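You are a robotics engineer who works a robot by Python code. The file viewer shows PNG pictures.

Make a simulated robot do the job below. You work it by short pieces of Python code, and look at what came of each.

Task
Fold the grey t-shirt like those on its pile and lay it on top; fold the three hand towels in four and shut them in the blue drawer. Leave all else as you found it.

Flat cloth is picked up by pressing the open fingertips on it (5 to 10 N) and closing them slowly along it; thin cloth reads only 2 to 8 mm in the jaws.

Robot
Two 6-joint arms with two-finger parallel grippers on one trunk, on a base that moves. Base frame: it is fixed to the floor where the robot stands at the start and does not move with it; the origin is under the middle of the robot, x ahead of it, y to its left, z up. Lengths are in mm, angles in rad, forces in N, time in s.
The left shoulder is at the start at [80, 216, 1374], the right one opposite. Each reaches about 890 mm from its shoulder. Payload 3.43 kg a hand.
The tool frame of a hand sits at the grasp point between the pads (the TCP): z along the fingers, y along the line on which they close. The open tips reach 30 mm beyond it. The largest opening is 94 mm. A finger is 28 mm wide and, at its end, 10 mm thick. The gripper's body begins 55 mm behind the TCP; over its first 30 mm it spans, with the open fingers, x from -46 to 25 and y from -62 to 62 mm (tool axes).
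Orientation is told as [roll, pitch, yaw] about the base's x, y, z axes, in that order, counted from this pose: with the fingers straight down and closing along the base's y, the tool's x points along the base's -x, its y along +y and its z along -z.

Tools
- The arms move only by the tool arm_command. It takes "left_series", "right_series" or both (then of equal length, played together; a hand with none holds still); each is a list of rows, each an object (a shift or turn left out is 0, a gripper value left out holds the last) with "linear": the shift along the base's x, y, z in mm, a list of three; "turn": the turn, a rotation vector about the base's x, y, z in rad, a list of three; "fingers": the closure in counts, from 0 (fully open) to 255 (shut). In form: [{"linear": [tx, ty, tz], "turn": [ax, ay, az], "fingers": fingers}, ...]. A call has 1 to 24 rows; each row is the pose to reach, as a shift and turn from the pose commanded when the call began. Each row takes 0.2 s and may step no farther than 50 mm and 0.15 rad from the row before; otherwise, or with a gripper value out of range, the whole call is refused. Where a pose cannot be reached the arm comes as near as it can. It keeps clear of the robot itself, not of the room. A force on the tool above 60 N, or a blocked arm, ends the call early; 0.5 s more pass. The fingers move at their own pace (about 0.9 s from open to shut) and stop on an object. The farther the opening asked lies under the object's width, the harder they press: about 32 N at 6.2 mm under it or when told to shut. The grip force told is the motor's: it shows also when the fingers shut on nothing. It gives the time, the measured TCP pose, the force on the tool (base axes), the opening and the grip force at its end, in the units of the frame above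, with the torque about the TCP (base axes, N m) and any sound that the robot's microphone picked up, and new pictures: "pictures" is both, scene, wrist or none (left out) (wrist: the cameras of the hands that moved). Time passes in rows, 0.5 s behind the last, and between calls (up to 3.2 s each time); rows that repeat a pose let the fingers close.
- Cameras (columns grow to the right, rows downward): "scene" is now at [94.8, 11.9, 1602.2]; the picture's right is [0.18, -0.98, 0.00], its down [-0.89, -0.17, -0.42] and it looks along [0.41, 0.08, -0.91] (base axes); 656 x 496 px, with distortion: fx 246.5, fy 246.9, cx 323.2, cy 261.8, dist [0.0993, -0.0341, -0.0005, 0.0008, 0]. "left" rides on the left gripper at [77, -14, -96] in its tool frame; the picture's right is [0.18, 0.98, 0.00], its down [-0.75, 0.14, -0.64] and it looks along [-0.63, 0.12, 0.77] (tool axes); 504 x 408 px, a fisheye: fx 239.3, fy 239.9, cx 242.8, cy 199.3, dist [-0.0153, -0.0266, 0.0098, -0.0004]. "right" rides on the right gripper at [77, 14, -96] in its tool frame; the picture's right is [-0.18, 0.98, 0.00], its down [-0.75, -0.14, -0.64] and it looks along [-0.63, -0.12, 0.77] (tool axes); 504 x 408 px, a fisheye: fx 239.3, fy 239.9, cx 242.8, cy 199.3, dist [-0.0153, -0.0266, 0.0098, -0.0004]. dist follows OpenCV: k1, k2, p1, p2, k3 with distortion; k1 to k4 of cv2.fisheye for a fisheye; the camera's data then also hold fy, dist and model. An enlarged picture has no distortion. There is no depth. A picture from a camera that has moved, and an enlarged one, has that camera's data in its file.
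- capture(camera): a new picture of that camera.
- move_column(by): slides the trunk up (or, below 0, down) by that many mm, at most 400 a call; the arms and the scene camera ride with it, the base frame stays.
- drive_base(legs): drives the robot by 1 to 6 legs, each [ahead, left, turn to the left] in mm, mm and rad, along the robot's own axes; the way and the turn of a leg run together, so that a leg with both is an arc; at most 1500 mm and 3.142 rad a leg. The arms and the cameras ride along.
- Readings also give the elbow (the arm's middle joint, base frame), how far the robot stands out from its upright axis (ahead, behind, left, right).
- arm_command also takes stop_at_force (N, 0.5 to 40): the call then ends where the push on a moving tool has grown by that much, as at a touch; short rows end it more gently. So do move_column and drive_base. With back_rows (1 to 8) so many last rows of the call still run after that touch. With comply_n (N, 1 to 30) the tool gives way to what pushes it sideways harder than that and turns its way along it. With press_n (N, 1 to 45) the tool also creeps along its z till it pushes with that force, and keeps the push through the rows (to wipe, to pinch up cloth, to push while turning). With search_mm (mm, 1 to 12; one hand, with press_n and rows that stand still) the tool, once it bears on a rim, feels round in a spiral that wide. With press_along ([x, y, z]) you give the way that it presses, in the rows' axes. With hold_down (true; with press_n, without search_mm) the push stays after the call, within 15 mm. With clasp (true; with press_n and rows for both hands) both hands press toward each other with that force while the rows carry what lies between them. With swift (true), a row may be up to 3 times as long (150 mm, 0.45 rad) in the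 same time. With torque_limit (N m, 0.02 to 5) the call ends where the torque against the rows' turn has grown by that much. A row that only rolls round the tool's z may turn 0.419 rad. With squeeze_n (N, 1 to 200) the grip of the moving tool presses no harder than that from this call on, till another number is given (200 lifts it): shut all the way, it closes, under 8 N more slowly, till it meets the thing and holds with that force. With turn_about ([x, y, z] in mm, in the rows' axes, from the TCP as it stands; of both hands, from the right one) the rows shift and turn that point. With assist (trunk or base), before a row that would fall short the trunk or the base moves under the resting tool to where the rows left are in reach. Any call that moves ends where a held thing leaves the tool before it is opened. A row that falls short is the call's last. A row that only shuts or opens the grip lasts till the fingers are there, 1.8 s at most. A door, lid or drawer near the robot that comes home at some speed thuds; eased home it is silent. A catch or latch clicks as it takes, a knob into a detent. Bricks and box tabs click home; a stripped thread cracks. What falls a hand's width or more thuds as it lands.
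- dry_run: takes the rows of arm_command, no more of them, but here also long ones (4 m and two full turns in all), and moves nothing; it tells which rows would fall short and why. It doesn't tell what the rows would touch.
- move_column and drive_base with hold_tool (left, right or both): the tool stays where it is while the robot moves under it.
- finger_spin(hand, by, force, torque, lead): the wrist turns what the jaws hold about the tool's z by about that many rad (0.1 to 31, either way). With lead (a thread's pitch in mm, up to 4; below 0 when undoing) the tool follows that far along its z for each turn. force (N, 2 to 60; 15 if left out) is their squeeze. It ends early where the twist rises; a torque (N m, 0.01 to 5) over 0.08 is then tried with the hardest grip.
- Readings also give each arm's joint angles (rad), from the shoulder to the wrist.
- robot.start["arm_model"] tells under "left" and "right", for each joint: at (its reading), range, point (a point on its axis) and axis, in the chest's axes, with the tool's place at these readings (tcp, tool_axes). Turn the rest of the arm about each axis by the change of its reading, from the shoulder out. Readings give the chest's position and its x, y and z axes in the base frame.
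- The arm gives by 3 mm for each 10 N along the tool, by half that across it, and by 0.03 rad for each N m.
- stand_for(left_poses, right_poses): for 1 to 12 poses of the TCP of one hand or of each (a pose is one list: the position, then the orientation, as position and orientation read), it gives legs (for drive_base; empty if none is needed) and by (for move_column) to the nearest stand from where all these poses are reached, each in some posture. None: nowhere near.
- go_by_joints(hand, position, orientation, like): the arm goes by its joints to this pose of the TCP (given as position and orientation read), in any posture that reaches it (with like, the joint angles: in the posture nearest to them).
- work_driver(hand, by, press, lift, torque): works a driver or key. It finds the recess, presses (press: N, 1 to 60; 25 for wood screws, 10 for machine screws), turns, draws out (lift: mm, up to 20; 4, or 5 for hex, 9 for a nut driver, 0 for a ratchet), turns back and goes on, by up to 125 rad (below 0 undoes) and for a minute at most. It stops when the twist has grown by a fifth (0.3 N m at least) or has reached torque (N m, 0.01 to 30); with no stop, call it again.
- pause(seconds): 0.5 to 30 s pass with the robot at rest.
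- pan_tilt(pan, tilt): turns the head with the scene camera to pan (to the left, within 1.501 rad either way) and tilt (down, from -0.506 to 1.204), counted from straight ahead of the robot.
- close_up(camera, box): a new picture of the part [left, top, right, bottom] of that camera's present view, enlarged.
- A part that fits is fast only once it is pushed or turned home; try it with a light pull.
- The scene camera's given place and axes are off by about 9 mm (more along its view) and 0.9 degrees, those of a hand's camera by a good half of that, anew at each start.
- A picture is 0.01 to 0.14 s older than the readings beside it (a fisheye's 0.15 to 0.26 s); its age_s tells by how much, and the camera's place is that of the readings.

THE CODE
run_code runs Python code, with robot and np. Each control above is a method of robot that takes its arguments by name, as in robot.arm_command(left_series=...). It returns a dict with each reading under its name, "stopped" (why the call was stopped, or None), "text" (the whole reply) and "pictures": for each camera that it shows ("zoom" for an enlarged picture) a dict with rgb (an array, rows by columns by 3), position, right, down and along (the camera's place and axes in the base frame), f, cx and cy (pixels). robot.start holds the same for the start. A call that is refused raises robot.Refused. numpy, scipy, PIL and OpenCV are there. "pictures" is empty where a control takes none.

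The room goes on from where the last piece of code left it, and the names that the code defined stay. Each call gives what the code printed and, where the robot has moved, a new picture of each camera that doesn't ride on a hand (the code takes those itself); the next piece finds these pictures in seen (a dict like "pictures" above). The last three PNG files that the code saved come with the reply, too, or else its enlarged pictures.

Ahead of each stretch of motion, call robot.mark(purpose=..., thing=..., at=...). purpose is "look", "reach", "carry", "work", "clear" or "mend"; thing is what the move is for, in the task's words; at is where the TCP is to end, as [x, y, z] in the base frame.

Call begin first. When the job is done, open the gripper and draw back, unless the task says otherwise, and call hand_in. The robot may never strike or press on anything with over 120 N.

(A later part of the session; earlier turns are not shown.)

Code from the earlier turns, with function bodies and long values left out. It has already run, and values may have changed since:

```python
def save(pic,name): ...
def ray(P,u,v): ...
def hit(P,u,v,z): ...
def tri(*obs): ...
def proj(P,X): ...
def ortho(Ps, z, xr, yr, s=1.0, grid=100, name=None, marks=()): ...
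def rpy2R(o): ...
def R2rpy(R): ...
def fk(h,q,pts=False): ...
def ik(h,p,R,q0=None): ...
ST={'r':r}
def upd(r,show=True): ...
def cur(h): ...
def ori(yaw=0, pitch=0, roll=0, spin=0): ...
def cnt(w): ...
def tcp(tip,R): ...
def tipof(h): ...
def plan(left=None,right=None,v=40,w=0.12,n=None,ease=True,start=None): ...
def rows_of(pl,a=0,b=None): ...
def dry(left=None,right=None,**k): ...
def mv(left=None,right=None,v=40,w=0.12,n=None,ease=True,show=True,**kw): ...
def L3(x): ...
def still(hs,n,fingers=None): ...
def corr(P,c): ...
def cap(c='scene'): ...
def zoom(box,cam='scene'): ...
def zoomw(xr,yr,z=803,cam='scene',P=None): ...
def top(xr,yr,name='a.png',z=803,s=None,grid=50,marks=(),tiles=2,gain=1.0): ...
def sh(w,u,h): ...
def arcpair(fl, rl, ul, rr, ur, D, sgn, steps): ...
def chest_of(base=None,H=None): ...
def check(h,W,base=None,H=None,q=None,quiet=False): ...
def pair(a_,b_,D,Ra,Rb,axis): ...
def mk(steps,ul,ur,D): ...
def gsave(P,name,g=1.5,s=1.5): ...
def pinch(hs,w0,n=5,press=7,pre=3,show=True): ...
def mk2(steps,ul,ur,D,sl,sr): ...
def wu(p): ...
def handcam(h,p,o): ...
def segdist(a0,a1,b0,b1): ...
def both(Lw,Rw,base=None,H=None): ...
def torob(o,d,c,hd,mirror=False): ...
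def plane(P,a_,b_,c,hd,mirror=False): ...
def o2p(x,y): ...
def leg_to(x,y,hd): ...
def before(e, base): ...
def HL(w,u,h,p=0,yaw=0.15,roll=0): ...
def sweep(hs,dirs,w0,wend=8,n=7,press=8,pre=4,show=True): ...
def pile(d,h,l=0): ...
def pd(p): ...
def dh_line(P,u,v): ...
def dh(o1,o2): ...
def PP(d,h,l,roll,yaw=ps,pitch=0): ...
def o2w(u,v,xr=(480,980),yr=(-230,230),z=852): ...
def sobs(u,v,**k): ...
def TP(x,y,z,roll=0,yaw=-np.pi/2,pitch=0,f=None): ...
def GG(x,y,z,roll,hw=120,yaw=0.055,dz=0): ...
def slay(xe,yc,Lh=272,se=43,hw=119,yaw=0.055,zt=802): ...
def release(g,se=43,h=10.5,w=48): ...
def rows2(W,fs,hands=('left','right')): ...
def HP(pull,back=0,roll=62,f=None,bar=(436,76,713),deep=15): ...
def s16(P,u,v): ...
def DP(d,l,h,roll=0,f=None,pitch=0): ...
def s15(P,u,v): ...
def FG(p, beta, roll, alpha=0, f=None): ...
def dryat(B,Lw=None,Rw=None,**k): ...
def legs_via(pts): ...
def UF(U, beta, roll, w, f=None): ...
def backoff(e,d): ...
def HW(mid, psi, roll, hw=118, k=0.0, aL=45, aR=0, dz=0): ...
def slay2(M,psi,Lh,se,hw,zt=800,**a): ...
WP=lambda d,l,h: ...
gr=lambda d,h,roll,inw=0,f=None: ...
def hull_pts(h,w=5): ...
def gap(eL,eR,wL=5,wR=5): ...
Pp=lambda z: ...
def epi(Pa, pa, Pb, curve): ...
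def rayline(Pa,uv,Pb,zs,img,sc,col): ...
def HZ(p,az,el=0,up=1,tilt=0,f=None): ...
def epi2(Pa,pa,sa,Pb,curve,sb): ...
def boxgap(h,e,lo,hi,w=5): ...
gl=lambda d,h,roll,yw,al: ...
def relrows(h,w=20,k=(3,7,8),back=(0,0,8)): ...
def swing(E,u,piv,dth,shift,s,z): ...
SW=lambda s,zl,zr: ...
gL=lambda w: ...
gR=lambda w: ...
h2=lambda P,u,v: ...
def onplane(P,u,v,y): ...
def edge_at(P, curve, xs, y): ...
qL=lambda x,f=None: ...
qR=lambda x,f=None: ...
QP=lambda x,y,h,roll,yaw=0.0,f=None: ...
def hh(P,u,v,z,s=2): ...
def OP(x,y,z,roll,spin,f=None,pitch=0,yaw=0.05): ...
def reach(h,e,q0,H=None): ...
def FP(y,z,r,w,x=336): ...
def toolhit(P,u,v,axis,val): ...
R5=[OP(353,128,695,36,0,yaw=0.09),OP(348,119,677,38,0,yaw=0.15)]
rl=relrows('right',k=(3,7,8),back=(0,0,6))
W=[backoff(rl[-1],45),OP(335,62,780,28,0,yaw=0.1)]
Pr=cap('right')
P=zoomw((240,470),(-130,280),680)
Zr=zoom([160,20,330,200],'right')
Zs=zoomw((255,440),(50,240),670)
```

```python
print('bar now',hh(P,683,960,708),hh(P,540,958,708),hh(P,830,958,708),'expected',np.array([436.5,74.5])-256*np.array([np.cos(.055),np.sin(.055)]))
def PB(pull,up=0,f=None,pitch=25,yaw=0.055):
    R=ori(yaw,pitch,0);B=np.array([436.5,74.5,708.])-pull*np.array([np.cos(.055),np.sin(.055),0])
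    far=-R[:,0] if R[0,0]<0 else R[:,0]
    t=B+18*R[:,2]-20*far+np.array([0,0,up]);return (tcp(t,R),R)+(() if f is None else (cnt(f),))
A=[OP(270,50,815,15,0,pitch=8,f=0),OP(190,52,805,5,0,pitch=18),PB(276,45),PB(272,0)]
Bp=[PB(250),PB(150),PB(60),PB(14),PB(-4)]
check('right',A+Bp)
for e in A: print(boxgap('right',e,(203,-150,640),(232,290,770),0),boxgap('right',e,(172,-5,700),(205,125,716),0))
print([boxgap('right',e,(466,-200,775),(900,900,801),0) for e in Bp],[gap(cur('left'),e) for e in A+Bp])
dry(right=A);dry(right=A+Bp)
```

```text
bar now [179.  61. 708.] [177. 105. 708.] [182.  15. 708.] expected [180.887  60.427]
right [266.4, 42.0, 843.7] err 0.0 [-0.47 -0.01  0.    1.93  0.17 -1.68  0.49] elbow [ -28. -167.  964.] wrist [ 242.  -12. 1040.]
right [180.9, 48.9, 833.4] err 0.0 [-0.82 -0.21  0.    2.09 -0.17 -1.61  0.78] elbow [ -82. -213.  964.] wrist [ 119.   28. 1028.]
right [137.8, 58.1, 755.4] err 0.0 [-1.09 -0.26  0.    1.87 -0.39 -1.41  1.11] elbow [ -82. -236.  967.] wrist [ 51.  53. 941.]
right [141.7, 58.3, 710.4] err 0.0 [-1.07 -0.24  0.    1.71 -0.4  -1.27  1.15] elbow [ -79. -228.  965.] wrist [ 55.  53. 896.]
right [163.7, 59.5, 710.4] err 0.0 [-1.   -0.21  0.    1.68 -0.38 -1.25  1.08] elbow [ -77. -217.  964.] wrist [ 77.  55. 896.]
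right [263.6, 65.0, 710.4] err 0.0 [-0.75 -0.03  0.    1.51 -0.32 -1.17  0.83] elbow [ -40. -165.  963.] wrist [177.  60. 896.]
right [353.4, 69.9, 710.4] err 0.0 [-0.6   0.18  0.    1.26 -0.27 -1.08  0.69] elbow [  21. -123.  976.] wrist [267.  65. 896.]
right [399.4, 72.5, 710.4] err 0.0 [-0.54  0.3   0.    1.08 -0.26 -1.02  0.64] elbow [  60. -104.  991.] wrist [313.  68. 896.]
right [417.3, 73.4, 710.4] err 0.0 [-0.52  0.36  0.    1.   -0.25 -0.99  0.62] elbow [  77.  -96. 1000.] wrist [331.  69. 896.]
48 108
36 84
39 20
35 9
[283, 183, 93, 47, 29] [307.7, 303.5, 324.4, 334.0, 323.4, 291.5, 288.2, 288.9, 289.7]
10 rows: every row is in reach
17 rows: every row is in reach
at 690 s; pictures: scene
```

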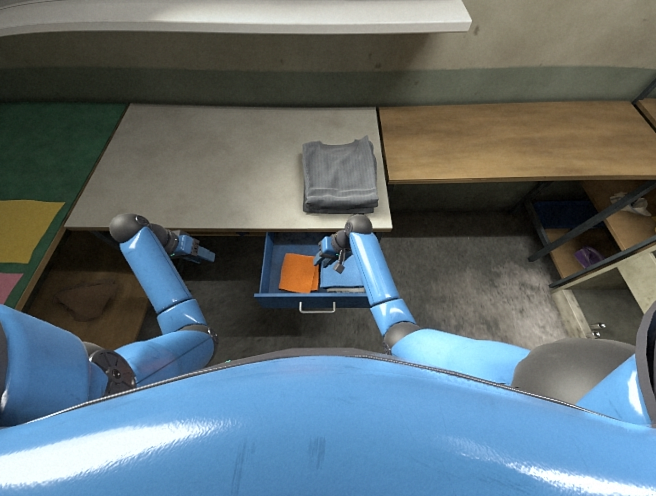

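```python
pl=plan(None,A,30,0.12);pp,rr=pl['right'][:2]
g1=min(boxgap('right',(p,R_.as_matrix()),(203,-150,640),(232,290,770),10) for p,R_ in zip(pp,rr));g2=min(boxgap('right',(p,R_.as_matrix()),(174,-5,701),(205,125,715),0) for p,R_ in zip(pp,rr));print(g1,g2)
assert g1>15 and g2>5
robot.mark(purpose='reach',thing='blue drawer',at=L3(A[-1][0]))
r=mv(right=A,v=30)
robot.mark(purpose='work',thing='blue drawer',at=L3(PB(0)[0]))
s=[266,259,251,238,220,198,174,150,126,102,80,60,44,31,22,16]
r=upd(robot.arm_command(**rows2([(PB(x),) for x in s],[255]*len(s),hands=('right',))))
print(r['text'][-300:])
P=zoomw((380,520),(-160,300),750);gsave(P,'a.png',1.3,2)
Pr=cap('right');gsave(Pr,'c.png',1.2,2)
```

```text
28 9
t=692.3 stop=None base=[-150.9, 27.0, 0.054] chest=[-148.9, 27.1, 1326.2]
 left: p=[304.9, 438.9, 858.3] o=[-0.319, -0.174, 0.042] F=[0.1, 0.3, 2.1] w=39.9 g=0.1 q=[0.578, 0.234, 0.0, 1.667, 0.384, -1.916, -0.489]
 right: p=[141.6, 58.3, 709.6] o=[-0.002, -0.44, 0.056] F=[0.9, 1.0, 1.0] w=0.0 g=25.0 q=[-1.077, -0.237, 0.0, 1.703, -0.403, -1.272, 1.157]
 right joints allow a turn about the tool's z of: [1.745, -4.014]
 stops so far: 1
t=696.0 stop=None base=[-150.9, 27.0, 0.054] chest=[-148.8, 27.1, 1326.2]
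 left: p=[304.8, 439.0, 858.2] o=[-0.319, -0.174, 0.042] F=[-0.3, 1.1, 2.1] w=39.9 g=0.0 q=[0.579, 0.234, 0.0, 1.669, 0.384, -1.916, -0.489]
 right: p=[397.9, 71.8, 710.1] o=[-0.002, -0.429, 0.056] F=[-1.9, 0.6, -1.1] w=0.0 g=25.2 q=[-0.543, 0.298, 0.0, 1.091, -0.253, -1.03, 0.632]
 right joints allow a turn about the tool's z of: [2.269, -3.491]
 stops so far: 1
unk travel left (down, up): [-657.0, 183.0]
robot x, y, heading: [-150.9, 27.0, 0.054]
stands out: [570.0, 390.0, 510.0, 340.0]
chest position: [-148.8, 27.1, 1326.2]
chest axes: [[0.9986, 0.0533, -0.0003], [-0.0533, 0.9986, -0.0001], [0.0002, 0.0001, 1.0]]
head pan, tilt: [0.0, 1.1]
stops so far: 1
at 696 s; pictures: scene, a.png, c.png
```

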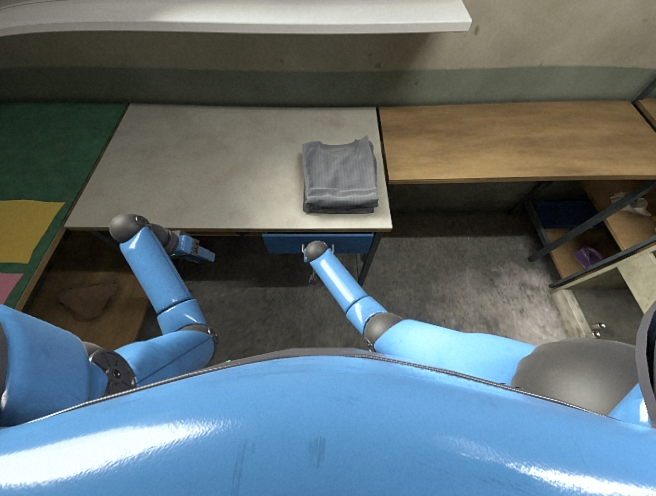

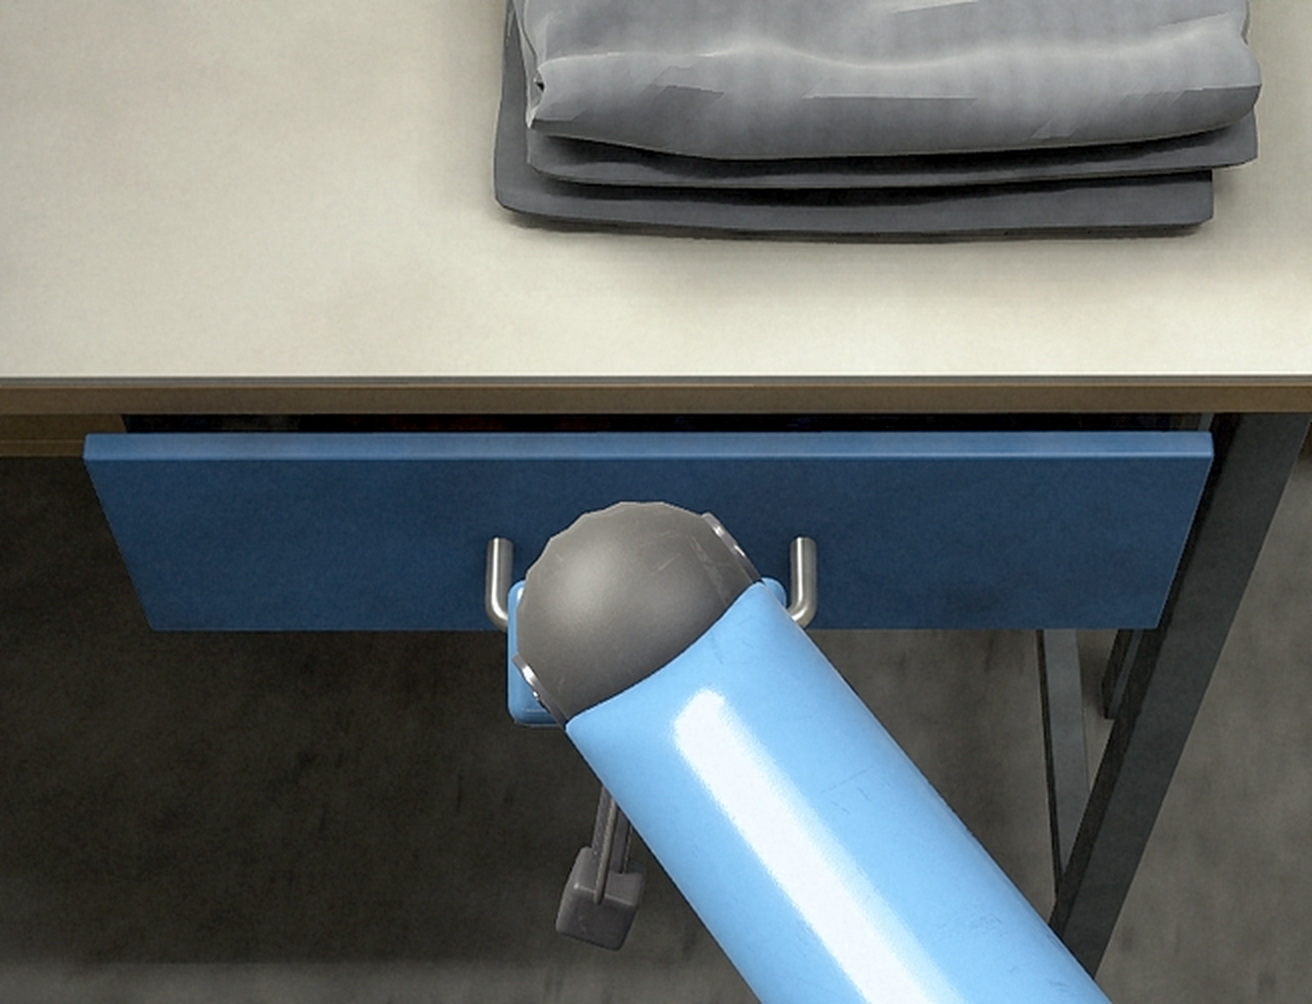

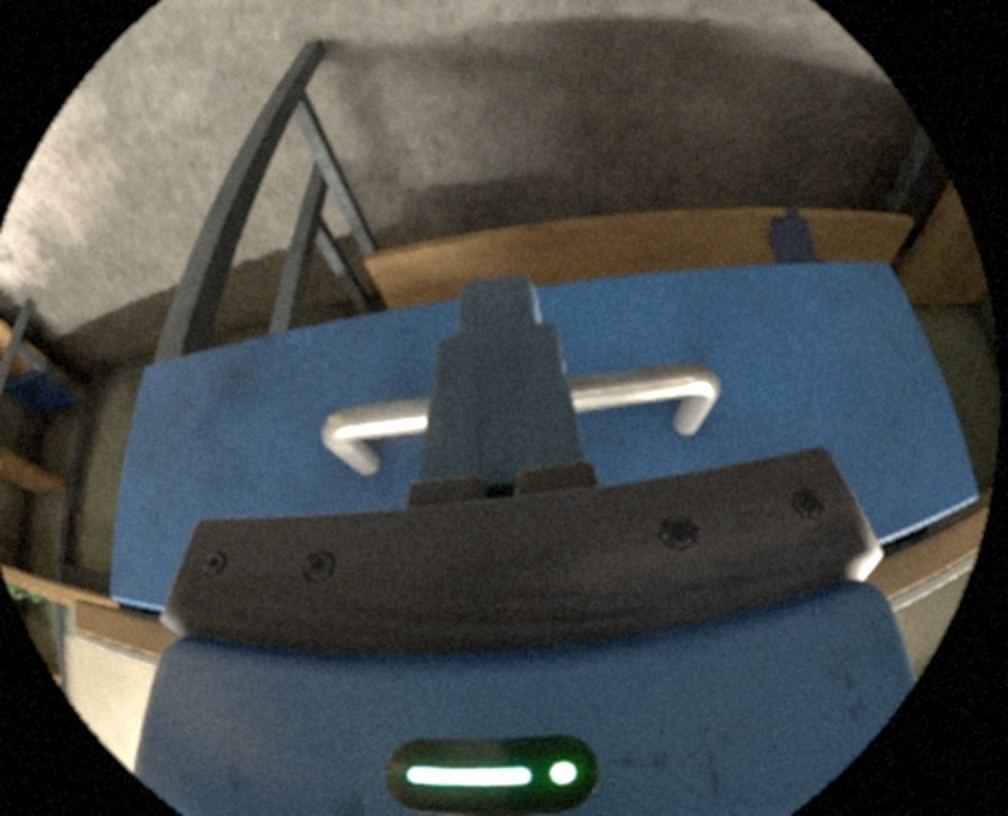

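```python
s=[12,8,4,1,-2,-5,-8,-11,-14]
r=upd(robot.arm_command(**rows2([(PB(x),) for x in s],[None]*len(s),hands=('right',)),stop_at_force=10))
print('pull reached',np.round((PB(0)[0]-cur('right')[0]),1))
P=zoomw((380,520),(-160,300),750);gsave(P,'a.png',1.3,2)
```

```text
t=698.1 stop=stopped in row 8 (right hand): the force on the tool changed by as much as was asked; the commanded pose now lies on the row's line, as far along as the tool got base=[-150.7, 27.0, 0.052] chest=[-149.0, 26.8, 1326.2]
 left: p=[304.8, 438.7, 858.4] o=[-0.319, -0.174, 0.042] F=[-1.6, 0.7, 1.2] w=39.9 g=0.1 q=[0.579, 0.234, 0.0, 1.667, 0.384, -1.916, -0.489]
 right: p=[415.6, 73.5, 709.9] o=[-0.002, -0.435, 0.058] F=[-4.5, 0.5, -1.6] w=0.0 g=25.1 q=[-0.525, 0.353, 0.0, 1.007, -0.255, -0.993, 0.623]
 right joints allow a turn about the tool's z of: [2.269, -3.491]
 heard: thud
 stops so far: 1
 stopped in row 8 (right hand): the force on the tool changed by as much as was asked; the commanded pose now lies on the row's line, as far along as the tool got
pull reached [-2.3 -0.3  0.5]
at 698 s; pictures: scene, a.png
```

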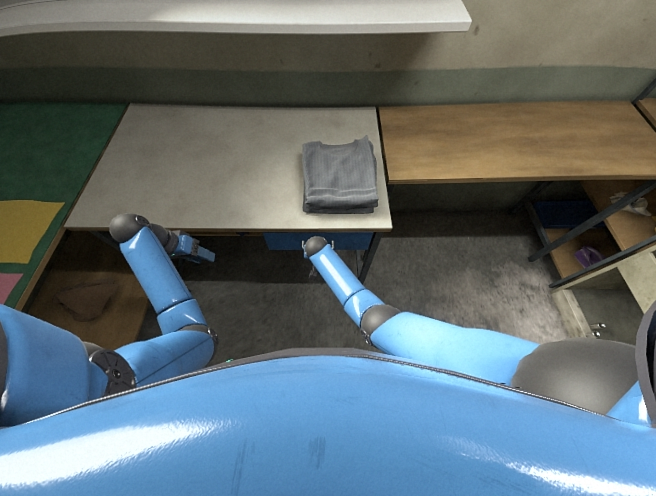

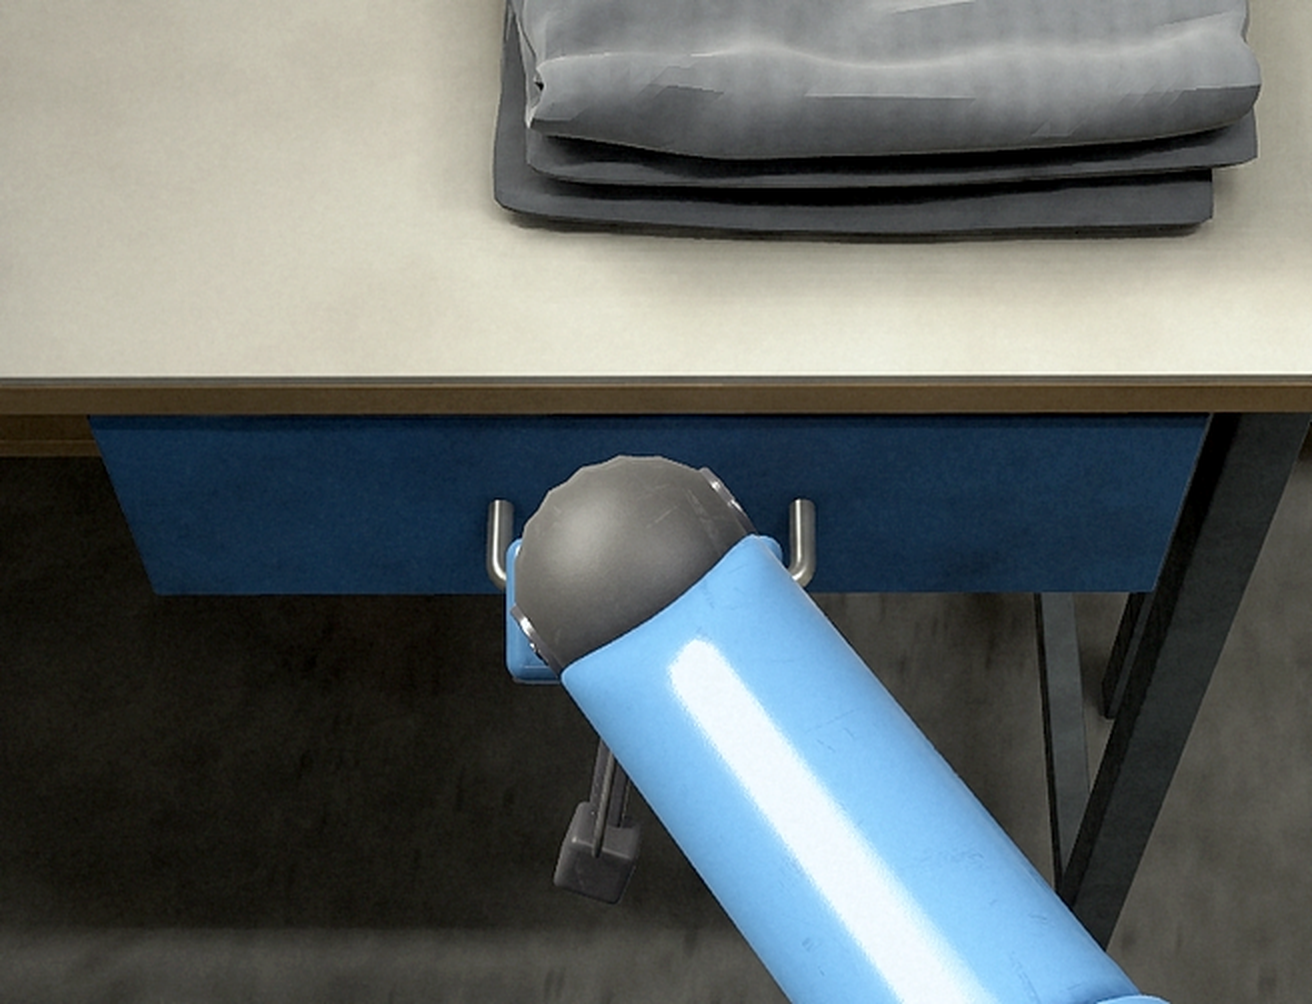

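```python
W=[PB(45,8),OP(325,10,745,0,0,pitch=18,f=94),OP(270,-190,800,0,0,pitch=10)]
dry(right=W)
robot.mark(purpose='clear',thing='blue drawer',at=L3(W[-1][0]))
r=mv(right=W,v=32)
P=zoomw((380,520),(-160,300),750);gsave(P,'a.png',1.3,2)
P2=zoomw((480,930),(-200,250),840);gsave(P2,'b.png',1.1,2)
S0=robot.start['pictures']['scene'];gsave(S0,'c.png',1.0,2)
```

```text
11 rows: every row is in reach
t=701.1 stop=None base=[-150.9, 27.0, 0.054] chest=[-148.7, 26.9, 1326.2]
 left: p=[304.8, 438.9, 858.2] o=[-0.319, -0.174, 0.042] F=[-0.7, 0.3, 1.3] w=39.9 g=0.1 q=[0.579, 0.234, 0.0, 1.667, 0.384, -1.916, -0.489]
 right: p=[265.0, -189.0, 830.8] o=[0.002, -0.183, 0.052] F=[1.0, 0.4, 0.7] w=93.6 g=0.1 q=[0.079, -0.175, 0.0, 2.082, 0.016, -1.724, -0.073]
 right joints allow a turn about the tool's z of: [2.967, -2.793]
 stops so far: 1
at 701 s; pictures: scene, a.png, b.png, c.png
```

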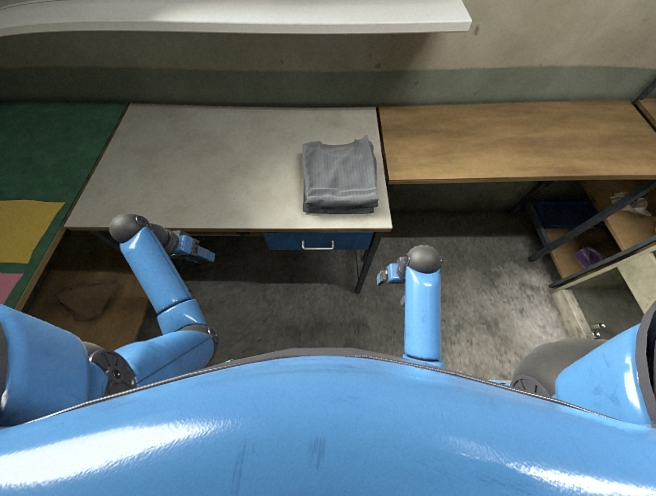

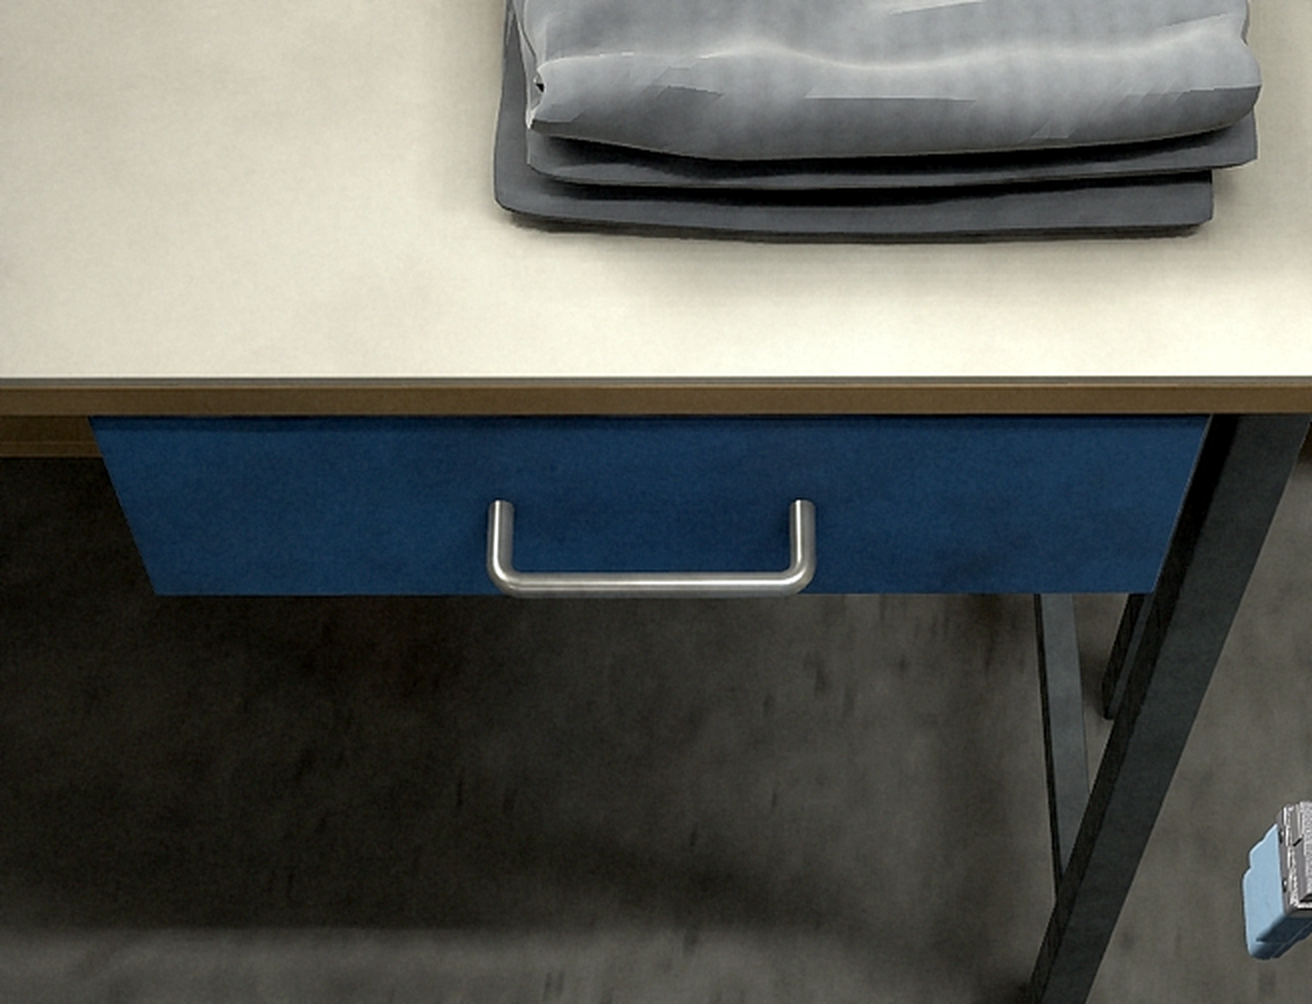

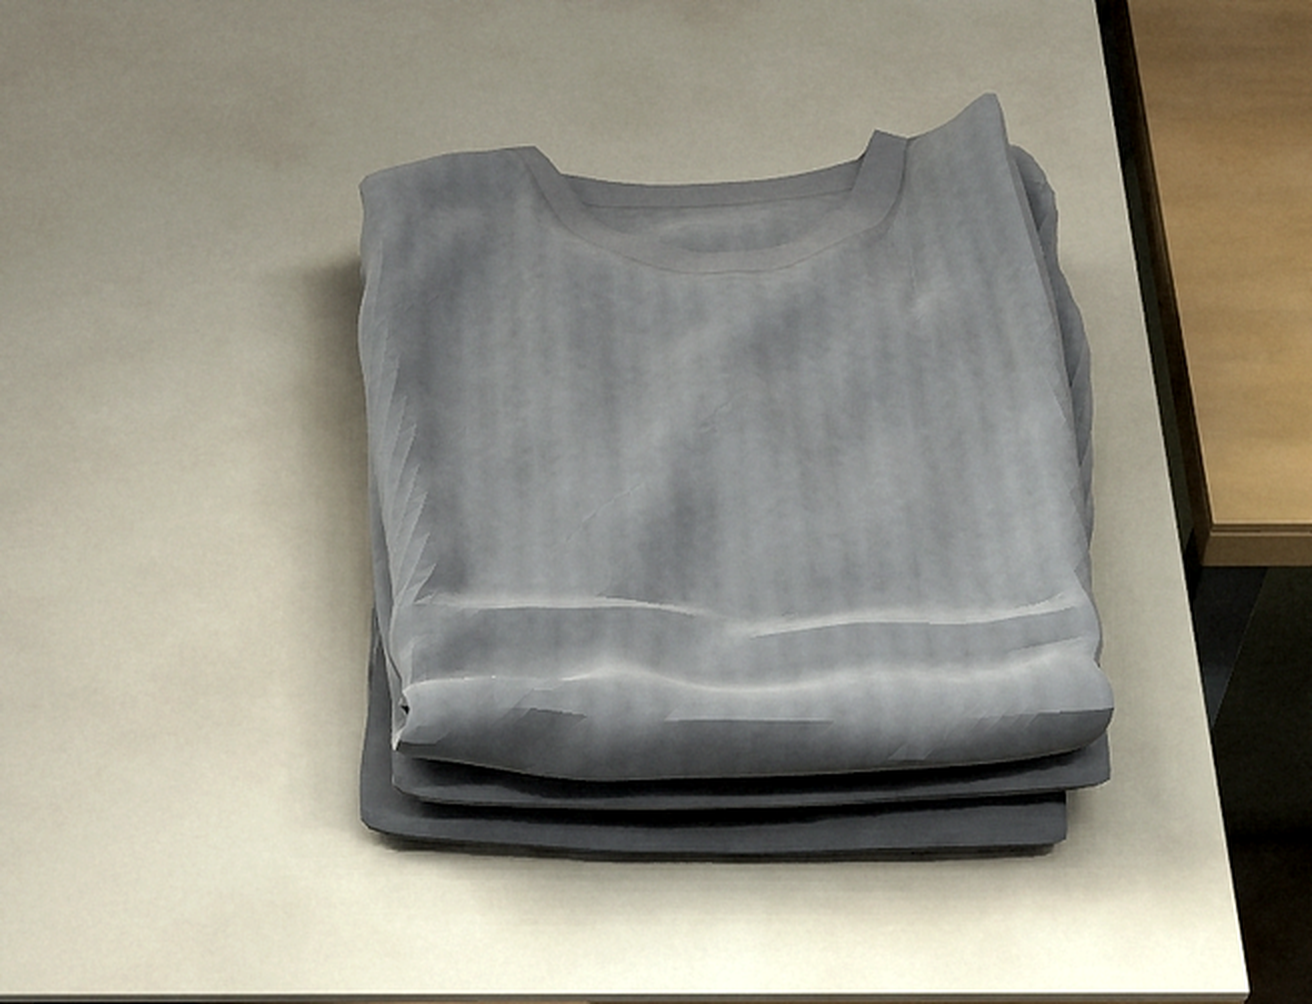

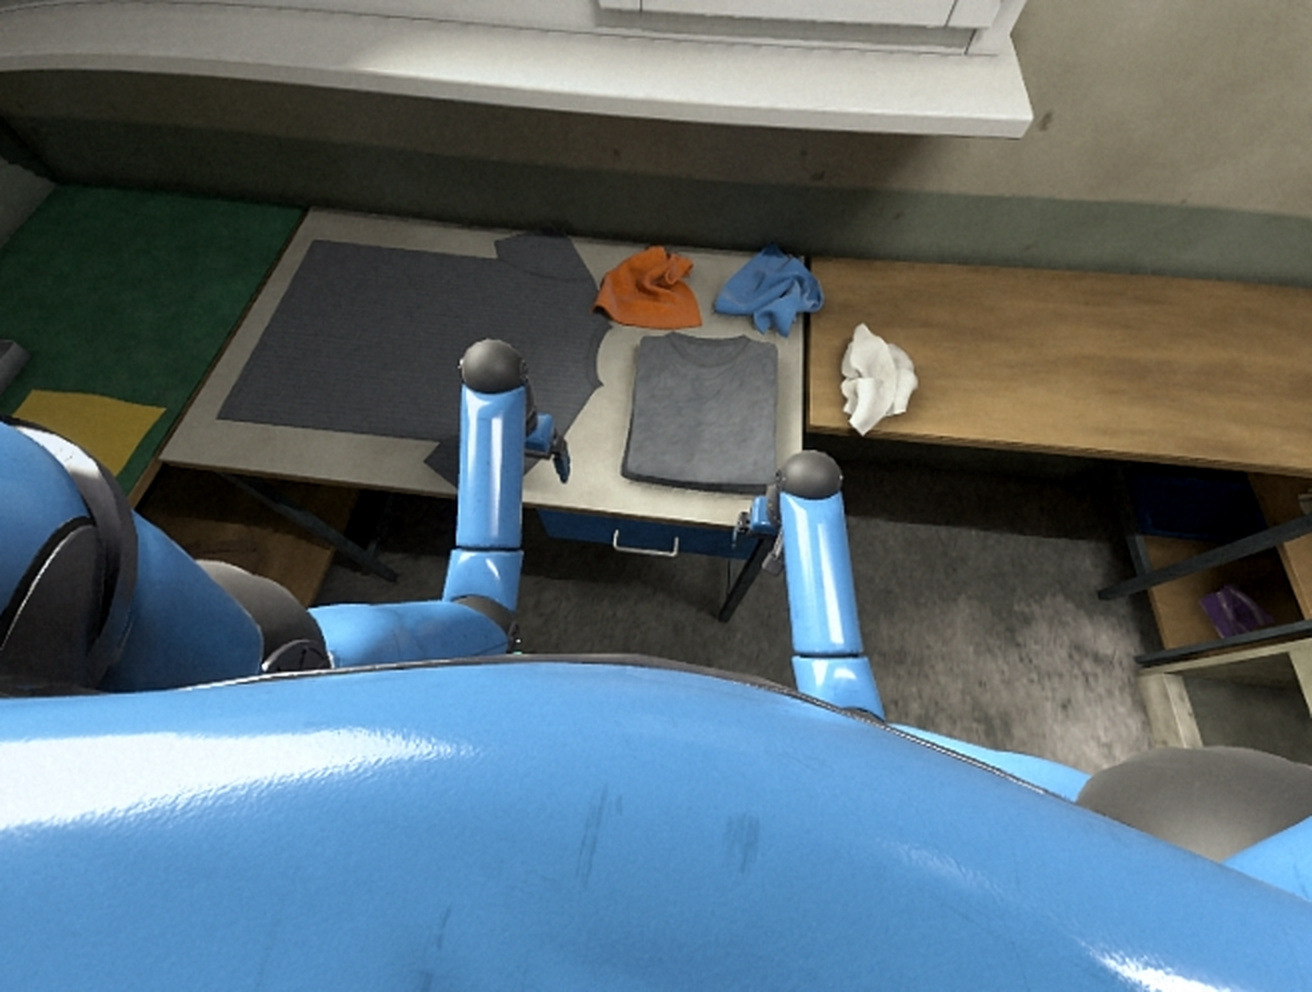

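```python
print('bar',hh(P,652,585,708),'was (436.5,74.5,708)')
print(tipof('left'),tipof('right'),ST['r']['left_gripper_width'],ST['r']['right_gripper_width'])
```

```text
bar [435.  74. 708.] was (436.5,74.5,708)
[310.122 429.707 830.144] [ 270.449 -188.656  801.301] 39.9 93.6
at 701 s; pictures: none, as the robot has not moved
```

Request:
hand_in()

```text
Handed in.
```

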